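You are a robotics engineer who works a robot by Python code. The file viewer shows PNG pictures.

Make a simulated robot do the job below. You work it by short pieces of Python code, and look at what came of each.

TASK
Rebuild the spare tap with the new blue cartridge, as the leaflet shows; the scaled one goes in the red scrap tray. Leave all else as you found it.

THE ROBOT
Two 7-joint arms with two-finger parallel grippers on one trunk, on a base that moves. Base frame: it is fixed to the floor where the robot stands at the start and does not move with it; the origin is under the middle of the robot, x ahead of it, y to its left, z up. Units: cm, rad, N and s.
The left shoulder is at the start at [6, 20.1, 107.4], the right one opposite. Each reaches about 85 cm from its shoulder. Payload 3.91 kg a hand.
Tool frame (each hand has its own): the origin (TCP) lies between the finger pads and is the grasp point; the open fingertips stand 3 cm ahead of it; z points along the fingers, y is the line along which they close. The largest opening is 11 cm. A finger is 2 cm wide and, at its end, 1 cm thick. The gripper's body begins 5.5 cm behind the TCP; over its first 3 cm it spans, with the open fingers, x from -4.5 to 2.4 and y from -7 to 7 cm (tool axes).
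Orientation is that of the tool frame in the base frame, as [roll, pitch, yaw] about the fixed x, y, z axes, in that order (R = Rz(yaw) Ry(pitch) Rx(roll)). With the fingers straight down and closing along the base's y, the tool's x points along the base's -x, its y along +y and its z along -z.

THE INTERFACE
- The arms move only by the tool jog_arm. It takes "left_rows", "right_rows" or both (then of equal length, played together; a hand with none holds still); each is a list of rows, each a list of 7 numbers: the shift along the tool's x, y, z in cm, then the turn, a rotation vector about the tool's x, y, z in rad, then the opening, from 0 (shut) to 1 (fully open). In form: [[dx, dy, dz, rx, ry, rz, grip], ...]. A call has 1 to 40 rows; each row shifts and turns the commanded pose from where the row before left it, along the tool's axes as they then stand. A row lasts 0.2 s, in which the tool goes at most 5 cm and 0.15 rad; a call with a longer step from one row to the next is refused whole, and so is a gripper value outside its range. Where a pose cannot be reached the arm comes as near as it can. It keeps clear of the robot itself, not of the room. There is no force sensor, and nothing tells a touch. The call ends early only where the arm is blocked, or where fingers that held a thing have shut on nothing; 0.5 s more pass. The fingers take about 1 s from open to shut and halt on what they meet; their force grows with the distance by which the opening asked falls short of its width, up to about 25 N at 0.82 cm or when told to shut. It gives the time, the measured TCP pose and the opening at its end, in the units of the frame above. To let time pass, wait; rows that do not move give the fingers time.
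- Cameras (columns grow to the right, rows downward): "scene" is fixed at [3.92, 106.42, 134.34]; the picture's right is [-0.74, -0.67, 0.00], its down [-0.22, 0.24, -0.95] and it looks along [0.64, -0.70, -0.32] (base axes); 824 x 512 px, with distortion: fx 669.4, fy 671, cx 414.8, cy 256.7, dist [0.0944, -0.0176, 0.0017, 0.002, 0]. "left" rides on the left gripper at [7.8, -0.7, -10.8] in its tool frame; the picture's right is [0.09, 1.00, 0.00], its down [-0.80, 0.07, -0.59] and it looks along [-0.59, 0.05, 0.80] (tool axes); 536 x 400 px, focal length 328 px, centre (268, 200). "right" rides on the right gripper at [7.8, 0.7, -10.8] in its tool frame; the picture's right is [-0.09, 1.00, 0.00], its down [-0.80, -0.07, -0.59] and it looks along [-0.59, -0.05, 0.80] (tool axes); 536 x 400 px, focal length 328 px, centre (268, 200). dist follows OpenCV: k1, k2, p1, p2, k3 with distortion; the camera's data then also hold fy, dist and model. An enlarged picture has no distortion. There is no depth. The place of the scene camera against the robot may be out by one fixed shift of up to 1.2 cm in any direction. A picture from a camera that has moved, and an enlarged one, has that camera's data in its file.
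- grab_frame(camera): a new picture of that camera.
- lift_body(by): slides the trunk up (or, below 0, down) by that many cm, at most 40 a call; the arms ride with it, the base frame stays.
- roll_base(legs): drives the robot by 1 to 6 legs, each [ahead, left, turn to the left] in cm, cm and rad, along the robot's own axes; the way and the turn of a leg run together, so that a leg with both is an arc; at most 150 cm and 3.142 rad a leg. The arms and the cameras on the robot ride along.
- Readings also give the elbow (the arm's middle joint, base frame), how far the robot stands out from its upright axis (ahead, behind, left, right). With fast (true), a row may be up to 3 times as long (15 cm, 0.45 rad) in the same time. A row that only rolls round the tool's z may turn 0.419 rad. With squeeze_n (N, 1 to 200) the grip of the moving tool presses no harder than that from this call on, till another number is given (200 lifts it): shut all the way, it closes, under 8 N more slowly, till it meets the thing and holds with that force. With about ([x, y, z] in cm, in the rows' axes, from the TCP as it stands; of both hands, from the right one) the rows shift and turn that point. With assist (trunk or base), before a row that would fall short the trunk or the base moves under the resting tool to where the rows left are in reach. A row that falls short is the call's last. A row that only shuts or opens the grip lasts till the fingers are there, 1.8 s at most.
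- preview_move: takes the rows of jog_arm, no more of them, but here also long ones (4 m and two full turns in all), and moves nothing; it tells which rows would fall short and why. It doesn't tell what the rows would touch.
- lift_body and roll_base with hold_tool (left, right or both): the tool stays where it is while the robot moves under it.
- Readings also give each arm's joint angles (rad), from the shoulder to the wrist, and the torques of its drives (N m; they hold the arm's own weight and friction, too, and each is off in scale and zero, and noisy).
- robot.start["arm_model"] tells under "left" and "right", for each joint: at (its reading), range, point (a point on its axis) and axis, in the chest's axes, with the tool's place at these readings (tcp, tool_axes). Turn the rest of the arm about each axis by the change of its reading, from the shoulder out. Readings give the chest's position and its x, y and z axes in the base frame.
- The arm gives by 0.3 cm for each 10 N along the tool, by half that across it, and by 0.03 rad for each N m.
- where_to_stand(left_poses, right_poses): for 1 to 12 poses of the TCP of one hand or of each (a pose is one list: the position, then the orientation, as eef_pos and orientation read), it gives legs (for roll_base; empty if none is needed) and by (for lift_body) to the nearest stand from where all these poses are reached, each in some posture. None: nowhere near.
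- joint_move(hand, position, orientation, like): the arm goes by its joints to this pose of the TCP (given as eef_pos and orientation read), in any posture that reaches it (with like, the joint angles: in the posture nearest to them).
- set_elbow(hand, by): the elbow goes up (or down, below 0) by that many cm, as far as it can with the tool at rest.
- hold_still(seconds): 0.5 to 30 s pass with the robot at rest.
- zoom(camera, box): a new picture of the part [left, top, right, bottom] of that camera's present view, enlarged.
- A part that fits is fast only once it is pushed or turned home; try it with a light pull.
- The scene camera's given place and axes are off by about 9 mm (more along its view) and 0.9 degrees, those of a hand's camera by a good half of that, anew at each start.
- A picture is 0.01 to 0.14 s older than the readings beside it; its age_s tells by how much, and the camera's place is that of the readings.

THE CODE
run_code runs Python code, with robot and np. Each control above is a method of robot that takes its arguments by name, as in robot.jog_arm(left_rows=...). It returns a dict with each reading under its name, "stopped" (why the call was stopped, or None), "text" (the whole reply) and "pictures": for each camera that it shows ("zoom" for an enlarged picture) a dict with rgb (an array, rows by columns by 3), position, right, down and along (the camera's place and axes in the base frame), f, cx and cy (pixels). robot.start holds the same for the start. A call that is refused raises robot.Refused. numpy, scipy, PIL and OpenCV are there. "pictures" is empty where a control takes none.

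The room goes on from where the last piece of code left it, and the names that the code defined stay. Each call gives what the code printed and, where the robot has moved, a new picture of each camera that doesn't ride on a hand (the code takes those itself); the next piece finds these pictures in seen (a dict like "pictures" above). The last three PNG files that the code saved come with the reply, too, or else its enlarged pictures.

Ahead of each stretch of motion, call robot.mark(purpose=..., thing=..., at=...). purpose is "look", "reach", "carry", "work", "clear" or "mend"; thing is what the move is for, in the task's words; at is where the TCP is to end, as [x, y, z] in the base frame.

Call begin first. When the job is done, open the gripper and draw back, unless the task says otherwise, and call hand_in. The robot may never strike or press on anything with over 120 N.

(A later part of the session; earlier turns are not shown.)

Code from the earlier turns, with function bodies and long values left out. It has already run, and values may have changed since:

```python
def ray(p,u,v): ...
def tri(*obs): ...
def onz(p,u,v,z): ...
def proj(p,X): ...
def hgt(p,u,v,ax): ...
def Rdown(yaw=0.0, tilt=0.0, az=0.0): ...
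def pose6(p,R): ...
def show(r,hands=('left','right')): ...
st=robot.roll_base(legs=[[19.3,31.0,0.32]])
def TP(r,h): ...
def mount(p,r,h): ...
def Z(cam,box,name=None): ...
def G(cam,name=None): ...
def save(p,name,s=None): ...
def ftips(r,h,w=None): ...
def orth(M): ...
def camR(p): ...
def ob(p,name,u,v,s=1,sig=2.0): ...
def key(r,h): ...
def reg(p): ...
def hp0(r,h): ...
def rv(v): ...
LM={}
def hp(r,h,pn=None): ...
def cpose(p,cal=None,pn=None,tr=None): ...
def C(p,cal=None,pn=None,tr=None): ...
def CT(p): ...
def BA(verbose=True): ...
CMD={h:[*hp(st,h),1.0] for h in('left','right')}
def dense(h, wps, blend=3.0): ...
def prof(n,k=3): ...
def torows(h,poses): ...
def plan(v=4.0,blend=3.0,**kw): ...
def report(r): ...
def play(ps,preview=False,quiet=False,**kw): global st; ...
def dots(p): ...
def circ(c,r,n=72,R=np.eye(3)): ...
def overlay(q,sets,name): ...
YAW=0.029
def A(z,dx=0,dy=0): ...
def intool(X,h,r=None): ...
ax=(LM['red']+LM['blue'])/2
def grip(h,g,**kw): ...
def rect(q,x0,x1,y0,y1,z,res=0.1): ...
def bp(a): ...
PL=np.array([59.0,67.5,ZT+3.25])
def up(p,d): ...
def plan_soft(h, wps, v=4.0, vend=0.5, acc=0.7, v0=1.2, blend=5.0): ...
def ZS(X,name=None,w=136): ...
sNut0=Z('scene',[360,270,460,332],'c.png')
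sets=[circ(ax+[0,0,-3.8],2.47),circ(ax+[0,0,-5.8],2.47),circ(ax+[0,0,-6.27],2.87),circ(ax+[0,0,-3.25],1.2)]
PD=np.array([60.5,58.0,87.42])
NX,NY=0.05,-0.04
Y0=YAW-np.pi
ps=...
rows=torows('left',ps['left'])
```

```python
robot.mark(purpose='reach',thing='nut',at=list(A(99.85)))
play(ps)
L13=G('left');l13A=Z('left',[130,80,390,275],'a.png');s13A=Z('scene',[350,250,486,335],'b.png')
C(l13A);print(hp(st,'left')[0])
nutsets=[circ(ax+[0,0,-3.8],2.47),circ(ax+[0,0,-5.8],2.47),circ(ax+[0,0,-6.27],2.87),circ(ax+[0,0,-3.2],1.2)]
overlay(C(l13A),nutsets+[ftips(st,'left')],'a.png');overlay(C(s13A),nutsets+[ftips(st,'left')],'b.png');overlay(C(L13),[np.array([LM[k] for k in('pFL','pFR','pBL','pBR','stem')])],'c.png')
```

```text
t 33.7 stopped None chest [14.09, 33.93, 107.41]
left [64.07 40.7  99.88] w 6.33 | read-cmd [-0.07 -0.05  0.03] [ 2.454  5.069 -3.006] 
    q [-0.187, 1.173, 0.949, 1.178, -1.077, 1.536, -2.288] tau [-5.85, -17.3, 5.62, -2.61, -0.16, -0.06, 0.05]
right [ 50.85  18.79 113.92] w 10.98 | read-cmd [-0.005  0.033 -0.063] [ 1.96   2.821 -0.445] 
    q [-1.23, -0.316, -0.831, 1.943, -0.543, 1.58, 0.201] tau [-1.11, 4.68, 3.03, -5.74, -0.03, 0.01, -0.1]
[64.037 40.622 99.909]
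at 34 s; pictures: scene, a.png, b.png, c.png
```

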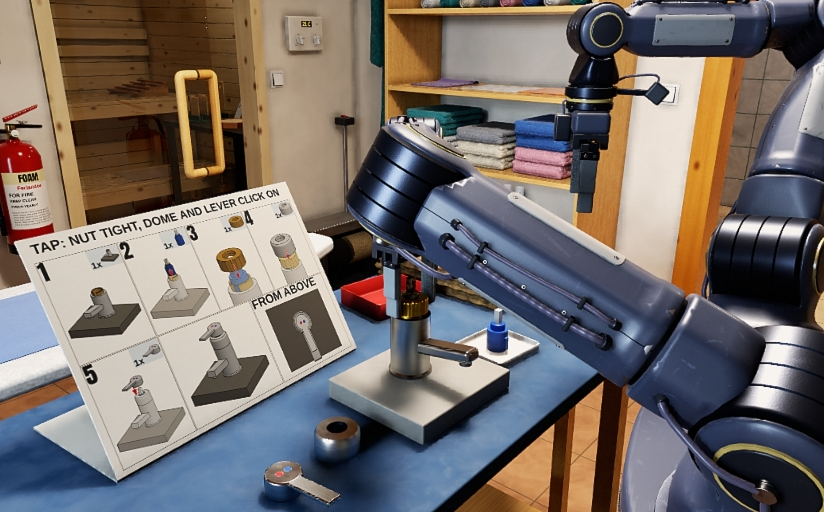

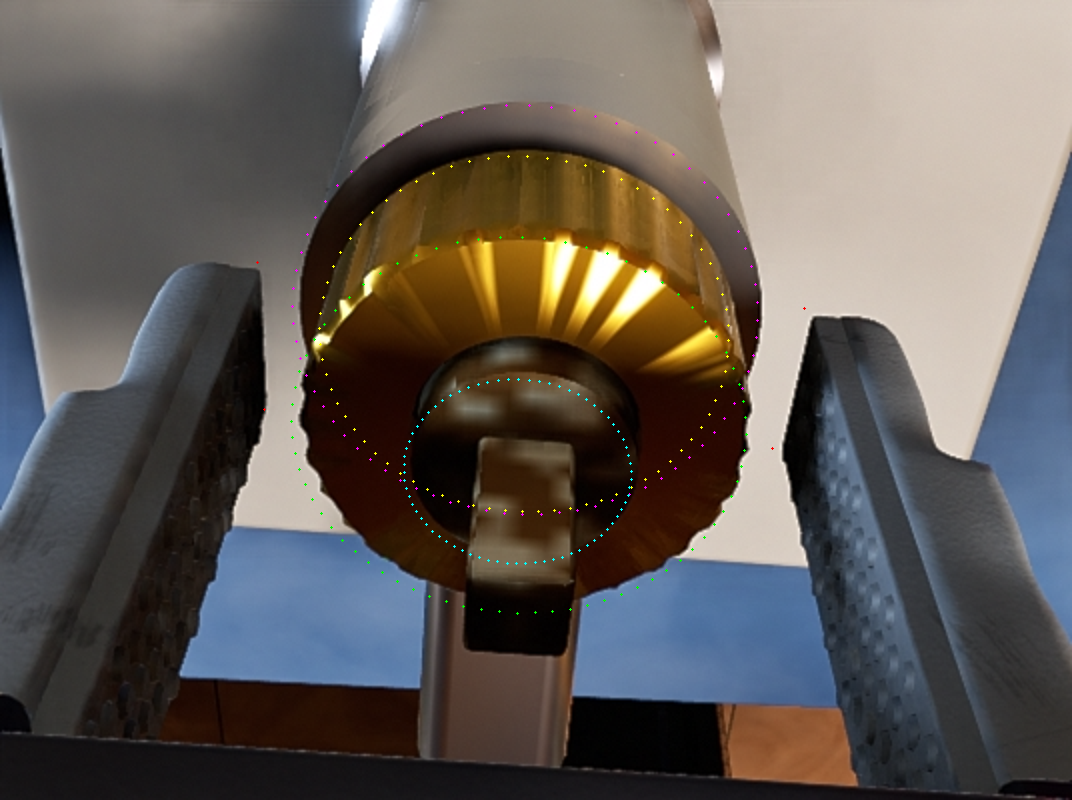

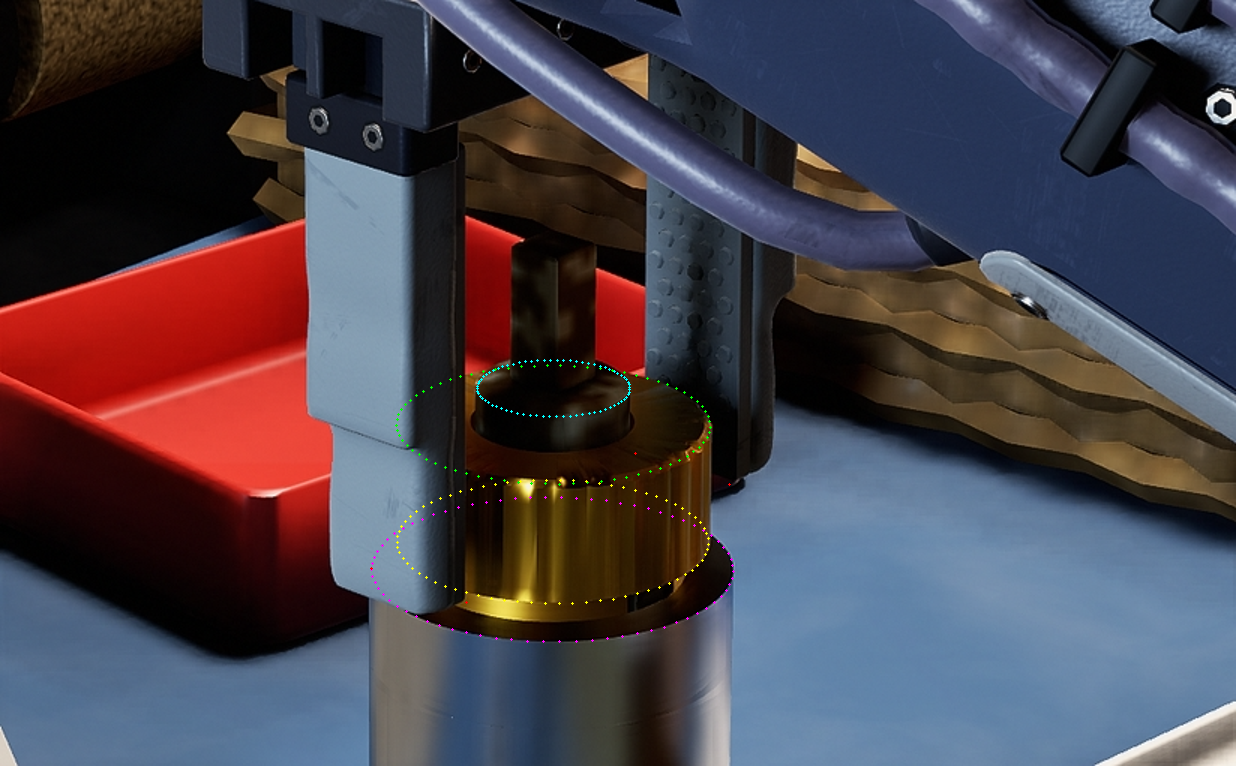

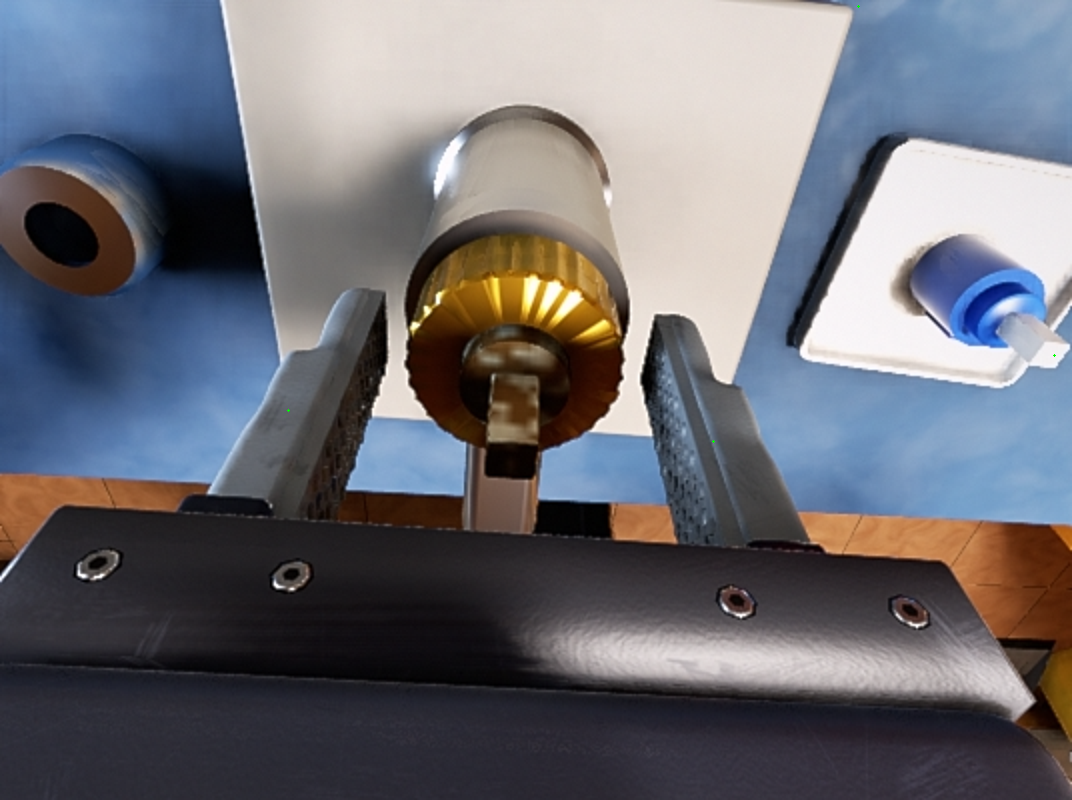

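```python
l13B=Z('left',[400,0,536,102]);l13C=Z('left',[436,112,536,187])
grip('left',0.0)
l14A=Z('left',[130,80,390,275],'c.png')
def screw(h,y0,y1,z0,z1,g=0.0,step=0.145,xy=None,k=3):
    n=1
    while np.diff(np.r_[0,prof(n,k)]).max()*abs(y1-y0)>step: n+=1
    xy=CMD[h][0][:2] if xy is None else xy
    return {h:[(np.r_[xy,z0+(z1-z0)*u],Rdown(y0+(y1-y0)*u),g) for u in prof(n,k)]}
robot.mark(purpose='work',thing='nut',at=list(A(100.1)))
play(screw('left',Y0,Y0+0.8,99.85,99.88))
l15A=Z('left',[130,80,390,275],'a.png');s15=Z('scene',[320,250,560,450])
overlay(C(s15),[np.array([LM[k] for k in('pFL','pFR','pBL','pBR','stem')])],'b.png')
```

```text
t 34.8 stopped None chest [14.1, 33.95, 107.41]
left [63.94 40.73 99.85] w 4.84 | read-cmd [-0.2  -0.02  0.  ] [ 3.481  4.097 -3.007] 
    q [-0.187, 1.173, 0.948, 1.176, -1.079, 1.536, -2.288] tau [-5.94, -17.29, 6.66, -2.32, 0.34, -0.43, 0.0]
right [ 50.85  18.81 113.92] w 10.98 | read-cmd [-0.005  0.053 -0.063] [ 1.96   2.821 -0.445] 
    q [-1.23, -0.316, -0.831, 1.943, -0.545, 1.58, 0.201] tau [-1.21, 4.84, 3.24, -5.78, -0.03, 0.0, -0.08]
t 36.8 stopped None chest [14.2, 33.85, 107.5]
left [63.95 40.72 99.88] w 4.84 | read-cmd [-0.19 -0.03  0.  ] [1.752 1.911 0.   ] 
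    q [-0.225, 1.127, 0.841, 1.178, -0.988, 1.48, -1.517] tau [-6.65, -17.35, 5.91, -2.54, 0.37, -0.37, 0.1]
right [ 50.86  18.82 113.92] w 10.98 | read-cmd [ 0.005  0.063 -0.063] [ 0.309  1.692 -0.444] 
    q [-1.23, -0.316, -0.831, 1.943, -0.545, 1.578, 0.201] tau [-0.67, 4.21, 3.18, -5.75, -0.05, 0.05, -0.06]
at 37 s; pictures: scene, c.png, a.png, b.png
```

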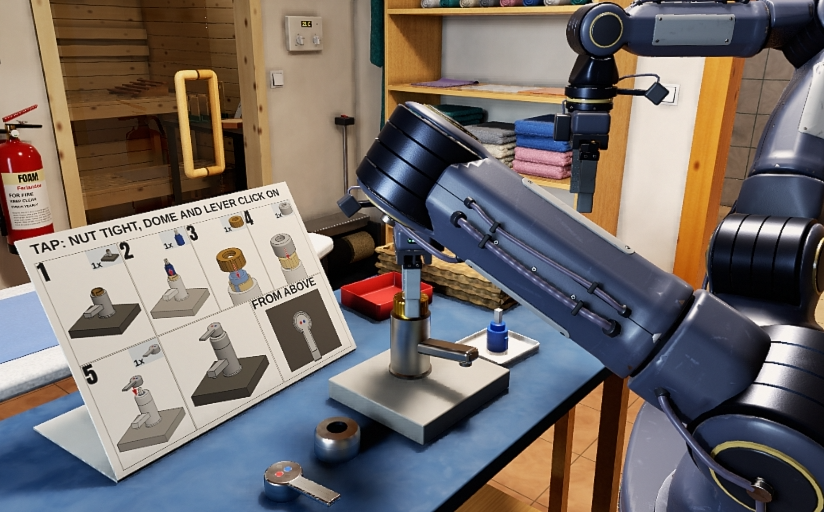

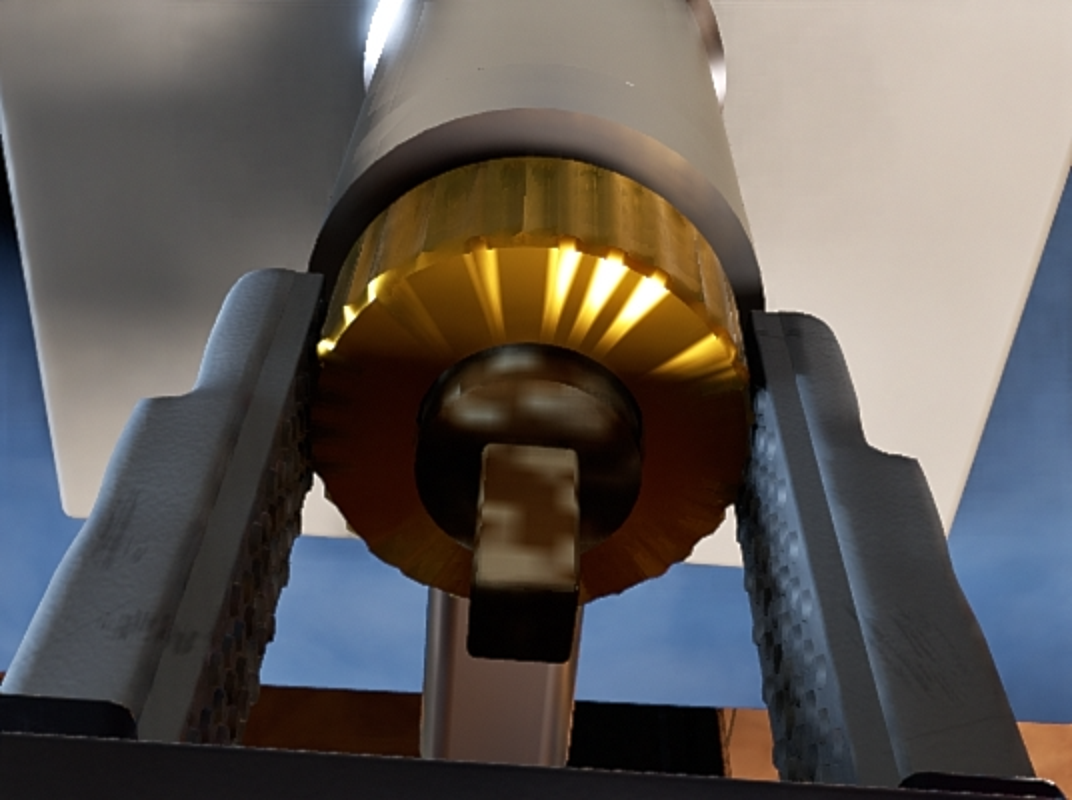

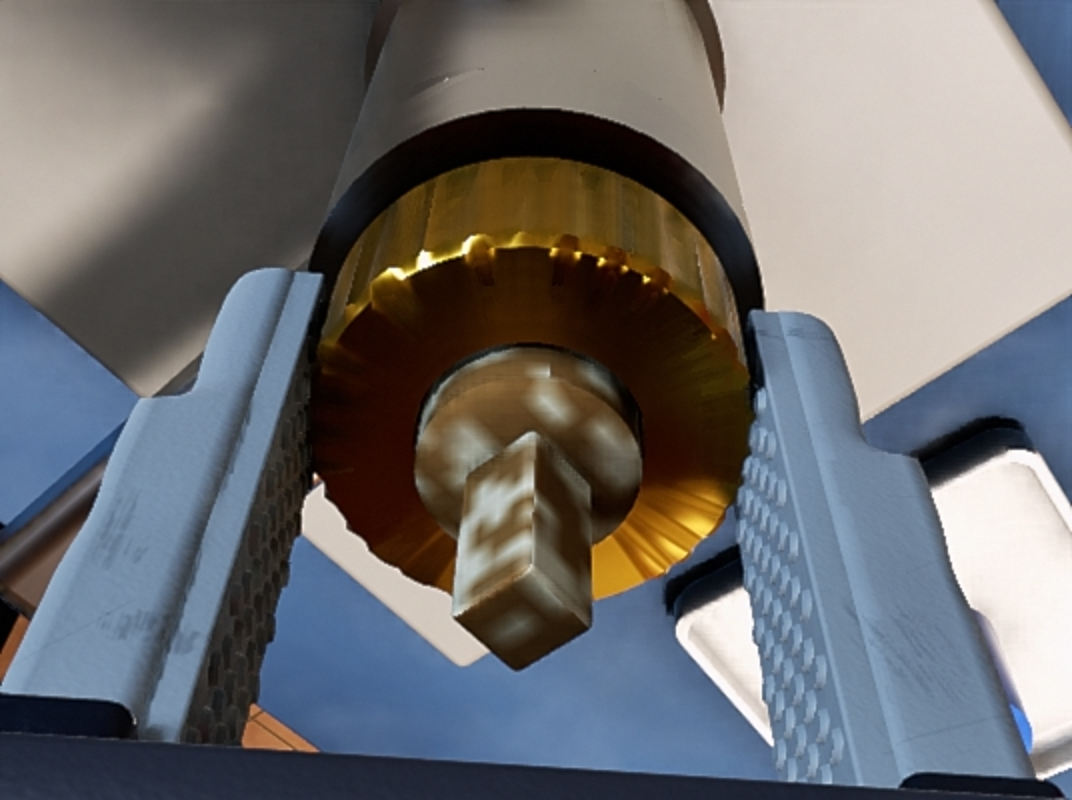

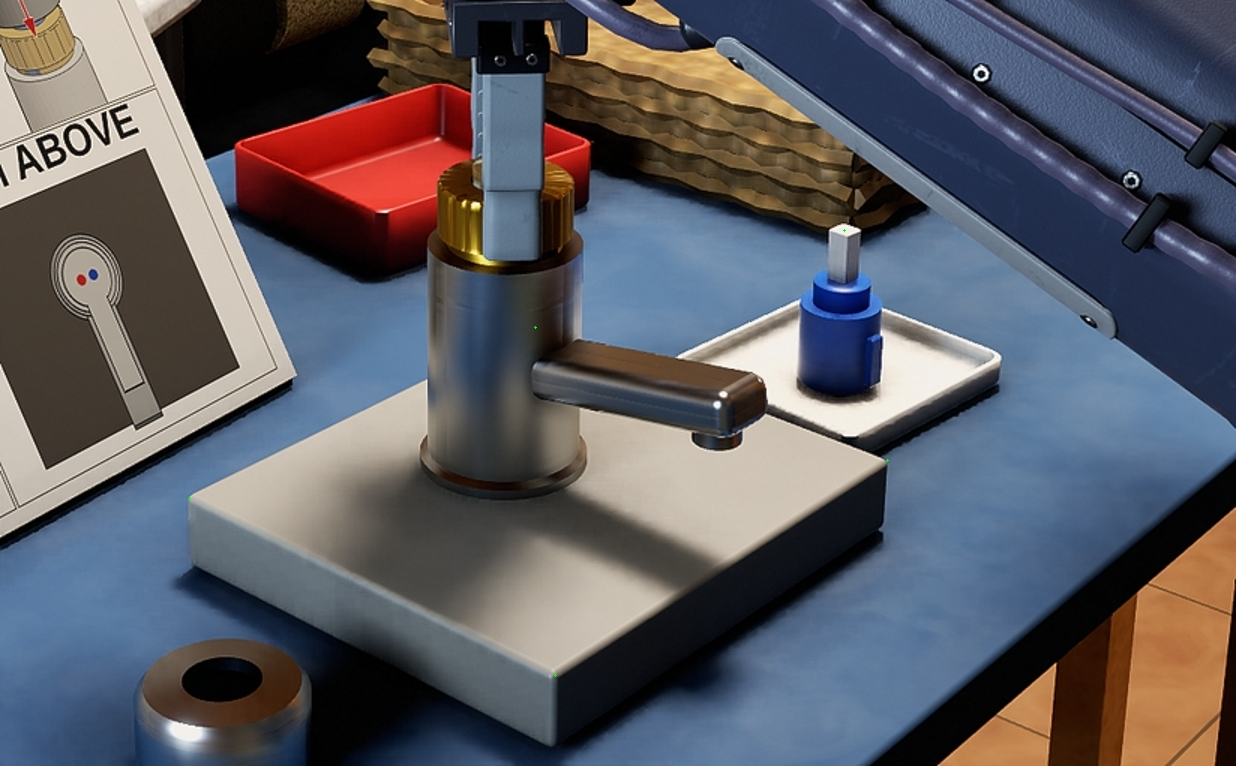

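```python
play(screw('left',Y0+0.8,2.0,99.88,100.3,xy=A(0,0.0,-0.04)[:2]))
l16A=Z('left',[130,80,390,275],'a.png');s16A=Z('scene',[360,270,460,332])
overlay(C(s16A),nutsets,'b.png');C(l16A);print(hp(st,'left')[0])
```

```text
t 43.5 stopped None chest [14.26, 33.92, 107.26]
left [ 64.    40.69 100.02] w 4.84 | read-cmd [-0.09 -0.06 -0.28] [-0.245 -1.865  1.593] 
    q [-0.592, 0.962, 0.082, 1.183, -0.367, 1.236, 2.494] tau [-5.48, -17.67, 2.45, -5.26, 0.25, 0.79, 0.08]
right [ 50.91  18.74 113.92] w 10.98 | read-cmd [ 0.055 -0.017 -0.063] [ 1.96   2.821 -0.445] 
    q [-1.23, -0.316, -0.829, 1.941, -0.543, 1.581, 0.201] tau [-0.89, 4.72, 3.14, -5.81, -0.03, 0.03, -0.08]
[ 64.049  40.683 100.013]
at 43 s; pictures: scene, a.png, b.png
```

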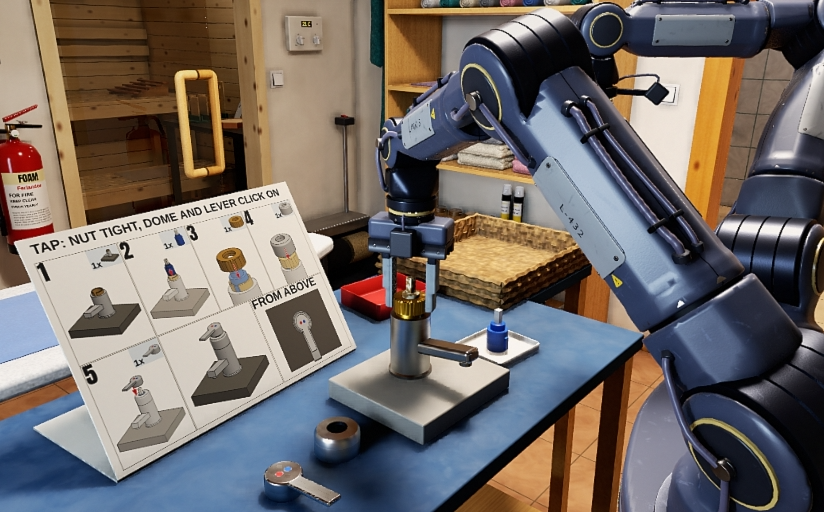

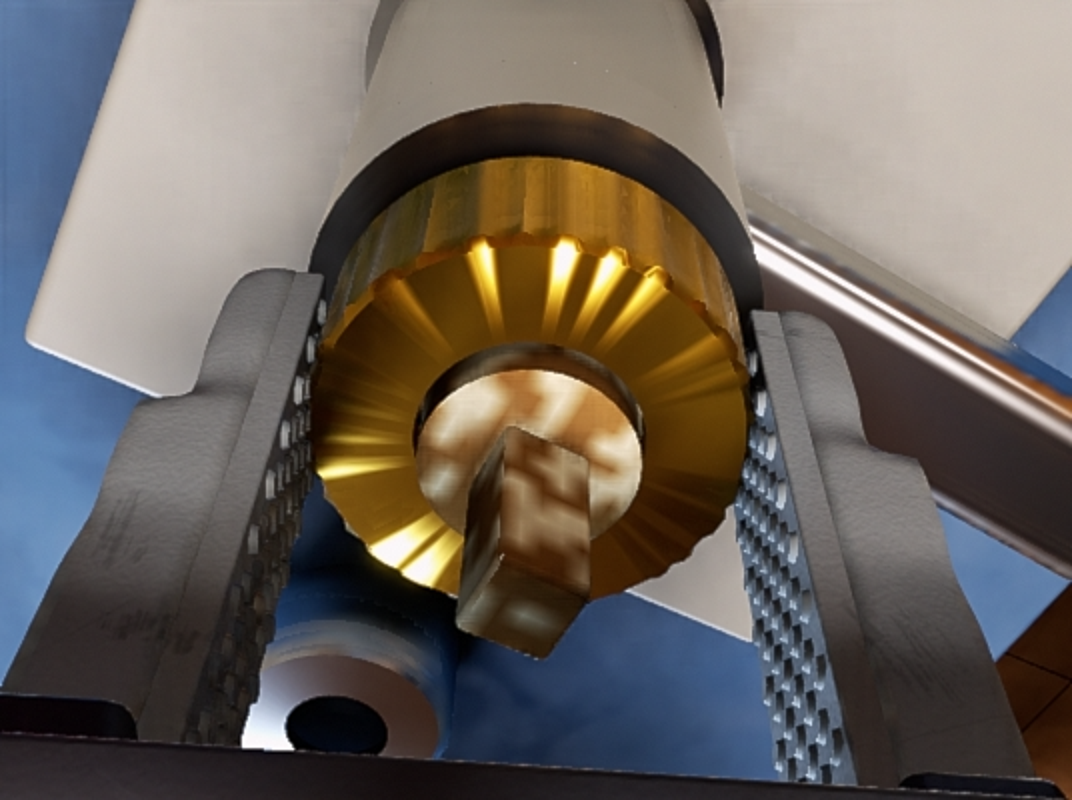

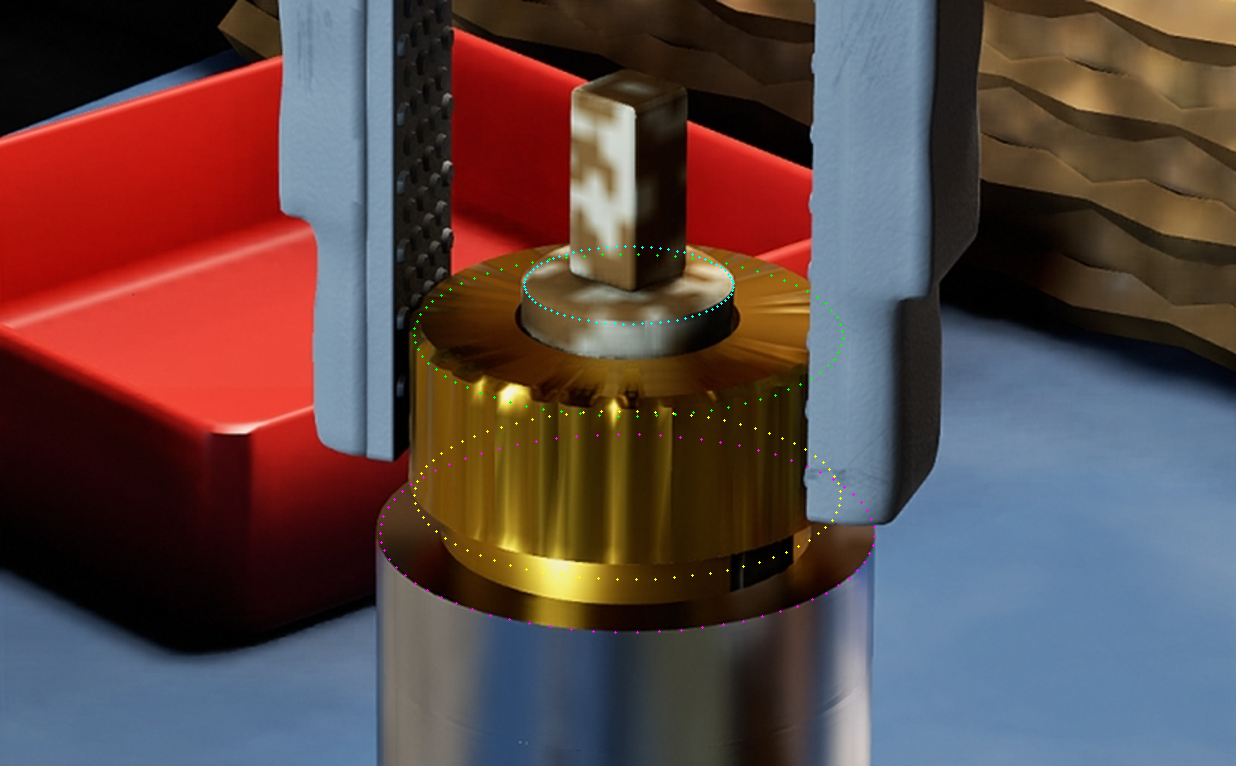

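```python
NXY=A(0,0.0,-0.04)[:2]
grip('left',0.58,quiet=True)
ps=screw('left',2.0,-3.3,100.3,100.3,g=0.58,step=0.4,k=2)
ps['left']+=[(np.r_[NXY,100.15],Rdown(-3.43),0.58),(np.r_[NXY,100.02],Rdown(-3.5),0.58)]
play(ps)
l17A=Z('left',[130,80,390,275])
grip('left',0.0)
l18A=Z('left',[130,80,390,275],'c.png')
play(screw('left',-3.5,0.03,100.02,100.4,xy=NXY))
l19A=Z('left',[130,80,390,275],'a.png');s19A=Z('scene',[360,270,460,332])
overlay(C(s19A),nutsets,'b.png');C(l19A);print(hp(st,'left')[0])
```

```text
t 48.0 stopped None chest [14.06, 33.96, 107.44]
left [63.91 40.54 99.88] w 6.36 | read-cmd [-0.18 -0.21 -0.14] [1.957 3.538 0.406] 
    q [-0.169, 1.196, 1.0, 1.183, -1.122, 1.56, -2.656] tau [-5.94, -18.07, 5.98, -2.4, -0.02, 0.02, 0.08]
right [ 50.89  18.75 113.92] w 10.98 | read-cmd [ 0.035 -0.007 -0.063] [ 1.96   2.821 -0.445] 
    q [-1.23, -0.316, -0.833, 1.943, -0.545, 1.578, 0.201] tau [-0.93, 4.34, 3.27, -5.81, -0.05, 0.09, -0.05]
t 49.7 stopped None chest [14.06, 33.98, 107.44]
left [ 63.9   40.8  100.04] w 4.99 | read-cmd [-0.19  0.05  0.02] [ 3.014 -2.196  0.409] 
    q [-0.168, 1.192, 0.998, 1.185, -1.122, 1.559, -2.656] tau [-5.95, -15.45, 5.97, -2.09, 0.5, -0.02, -0.07]
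right [ 50.88  18.77 113.93] w 10.98 | read-cmd [ 0.025  0.013 -0.053] [ 0.309  1.692 -0.444] 
    q [-1.23, -0.316, -0.831, 1.943, -0.545, 1.578, 0.201] tau [-0.86, 4.74, 3.27, -5.88, -0.07, -0.02, -0.06]
t 55.5 stopped None chest [14.24, 33.91, 107.34]
left [ 64.18  40.89 100.03] w 4.99 | read-cmd [ 0.09  0.14 -0.37] [ 1.655 -1.948  3.594] 
    q [-0.384, 1.012, 0.482, 1.178, -0.691, 1.337, 0.696] tau [-6.74, -20.89, 5.1, -4.6, 0.44, 0.88, 0.07]
right [ 50.92  18.75 113.92] w 10.98 | read-cmd [ 0.065 -0.007 -0.063] [ 1.96   2.821 -0.445] 
    q [-1.23, -0.318, -0.826, 1.941, -0.543, 1.583, 0.202] tau [-1.18, 4.89, 2.91, -5.78, -0.04, -0.02, -0.12]
[ 64.16   40.894 100.018]
at 56 s; pictures: scene, c.png, a.png, b.png
```

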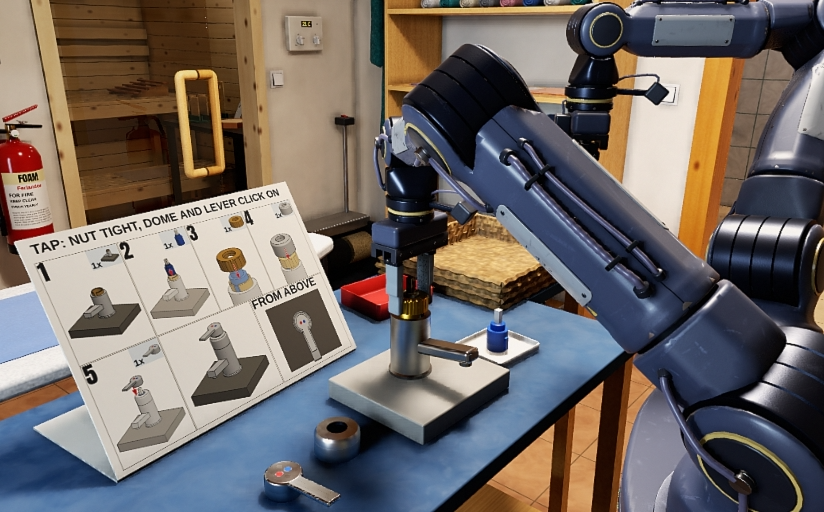

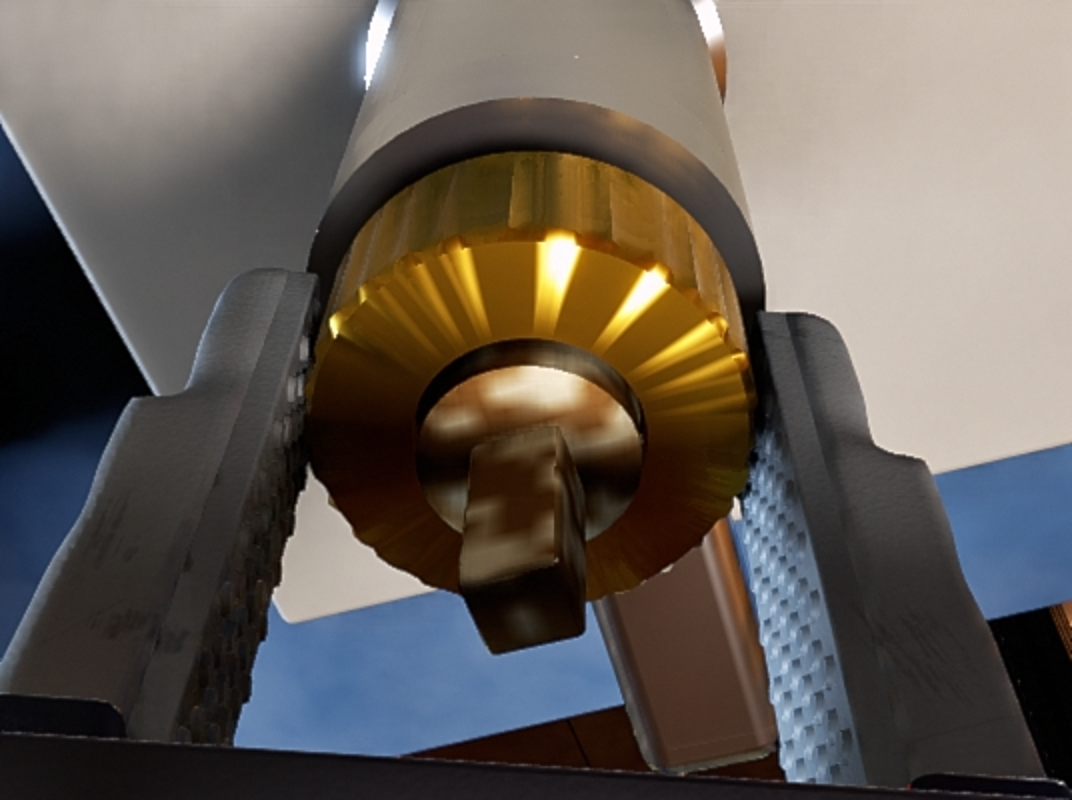

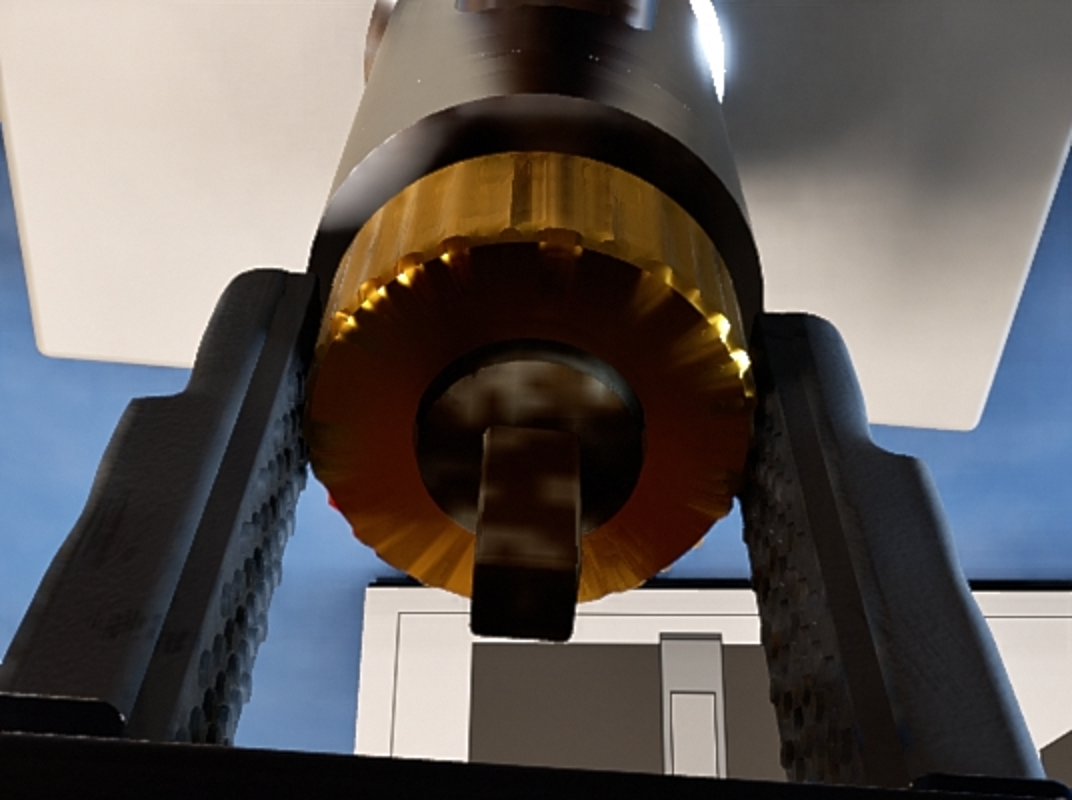

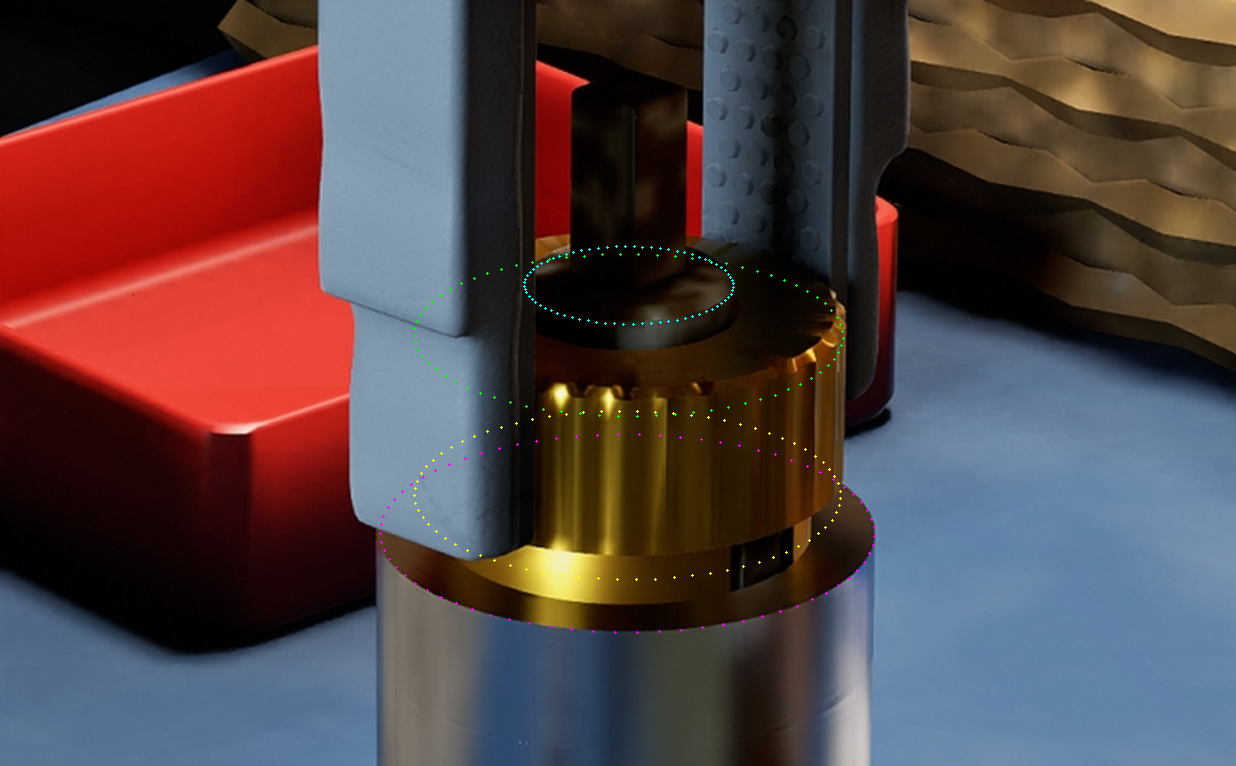

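```python
play(screw('left',0.03,2.33,100.4,100.48,xy=NXY))
l20A=Z('left',[130,80,390,275],'a.png');s20A=Z('scene',[360,270,460,332])
overlay(C(s20A),nutsets,'b.png');C(l20A);print(hp(st,'left')[0])
```

```text
t 59.5 stopped None chest [14.2, 33.91, 107.43]
left [ 63.99  40.75 100.18] w 4.99 | read-cmd [-0.1  0.  -0.3] [ 4.739  3.728 11.591] 
    q [-0.616, 0.958, 0.035, 1.183, -0.33, 1.232, 2.808] tau [-7.59, -20.49, 3.86, -6.67, 0.67, 0.35, 0.08]
right [ 50.95  18.76 113.91] w 10.98 | read-cmd [ 0.095  0.003 -0.073] [ 1.96   2.821 -0.445] 
    q [-1.23, -0.318, -0.829, 1.943, -0.545, 1.58, 0.201] tau [-0.87, 4.39, 3.47, -5.35, -0.05, -0.02, -0.03]
[ 63.977  40.825 100.129]
at 59 s; pictures: scene, a.png, b.png
```

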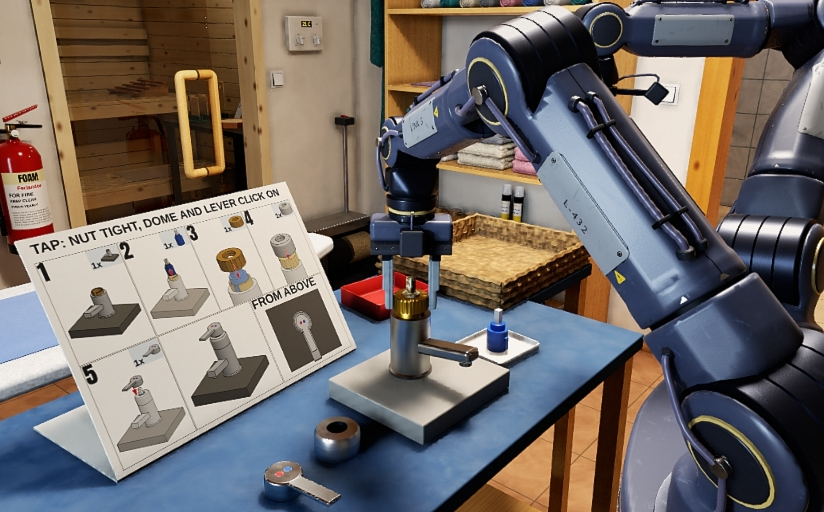

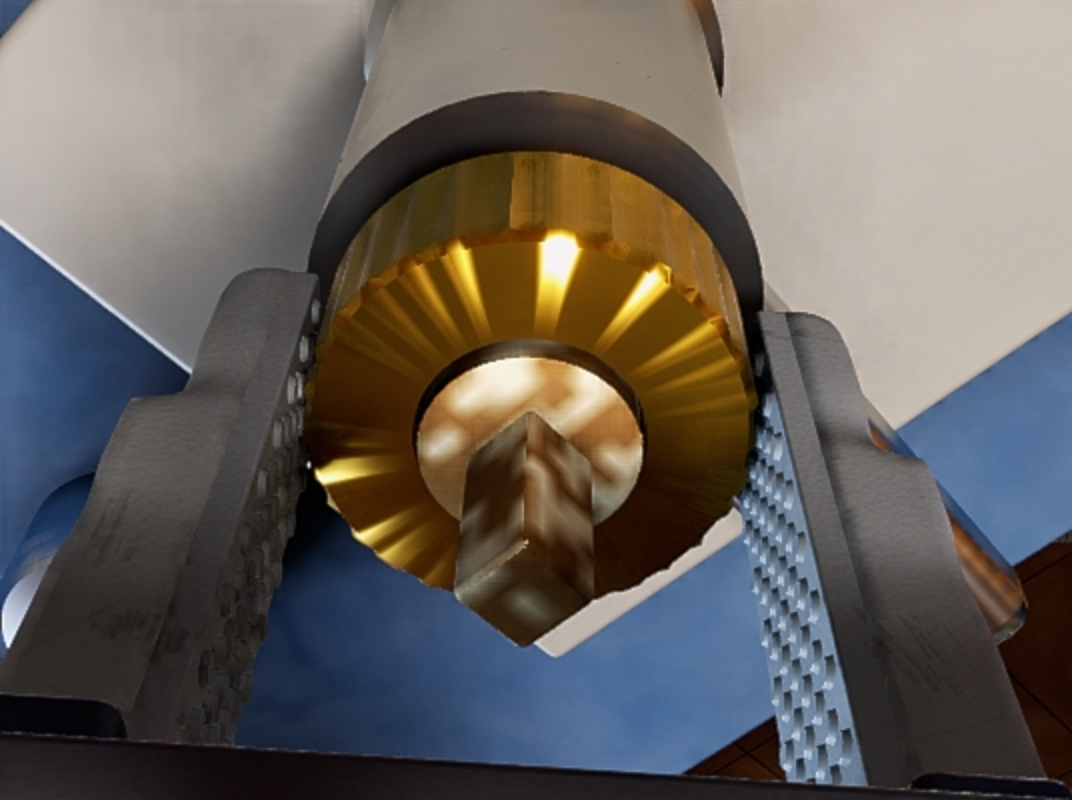

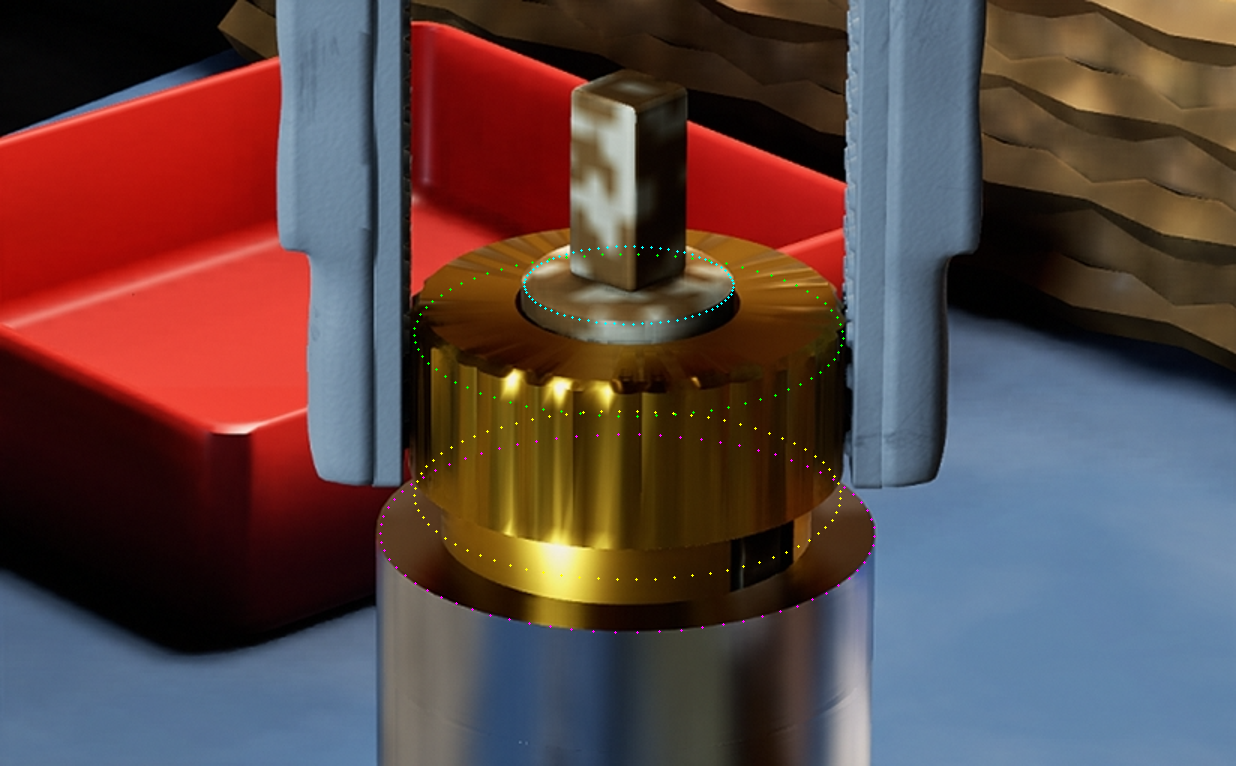

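```python
grip('left',0.58,quiet=True)
ps=screw('left',2.33,-3.3,100.48,100.48,g=0.58,step=0.4,k=2)
ps['left']+=[(np.r_[NXY,100.33],Rdown(-3.43),0.58),(np.r_[NXY+[0.05,0.08],100.25],Rdown(-3.5),0.58)]
play(ps,quiet=True)
grip('left',0.0)
l21A=Z('left',[130,80,390,275],'c.png')
play(screw('left',-3.5,YAW,100.25,100.65,xy=NXY))
l22A=Z('left',[130,80,390,275],'a.png');s22A=Z('scene',[360,270,460,332])
overlay(C(s22A),nutsets,'b.png');C(l22A);print(hp(st,'left')[0])
```

```text
t 65.6 stopped None chest [14.18, 33.8, 107.31]
left [ 63.92  40.7  100.26] w 4.94 | read-cmd [-0.22 -0.13  0.01] [-0.15  -2.081 -3.592] 
    q [-0.168, 1.185, 1.004, 1.183, -1.117, 1.562, -2.663] tau [-4.45, -18.18, 5.14, -2.98, -0.34, 0.43, 0.01]
right [ 50.89  18.72 113.92] w 10.98 | read-cmd [ 0.035 -0.037 -0.063] [ 1.96   2.821 -0.445] 
    q [-1.23, -0.316, -0.829, 1.941, -0.543, 1.581, 0.201] tau [-1.27, 4.81, 3.42, -5.68, -0.01, 0.01, -0.04]
t 71.3 stopped None chest [14.21, 33.97, 107.33]
left [ 64.07  40.73 100.43] w 4.94 | read-cmd [-0.02 -0.02 -0.22] [-0.498 -3.017  4.592] 
    q [-0.384, 1.009, 0.489, 1.176, -0.693, 1.344, 0.696] tau [-6.9, -20.34, 5.65, -4.78, 0.69, 0.99, 0.0]
right [ 50.91  18.76 113.92] w 10.98 | read-cmd [ 0.055  0.003 -0.063] [ 1.96   2.821 -0.445] 
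    q [-1.23, -0.318, -0.826, 1.941, -0.543, 1.585, 0.204] tau [-0.94, 4.84, 3.55, -5.36, -0.02, 0.03, -0.11]
[ 64.116  40.717 100.381]
at 71 s; pictures: scene, c.png, a.png, b.png
```

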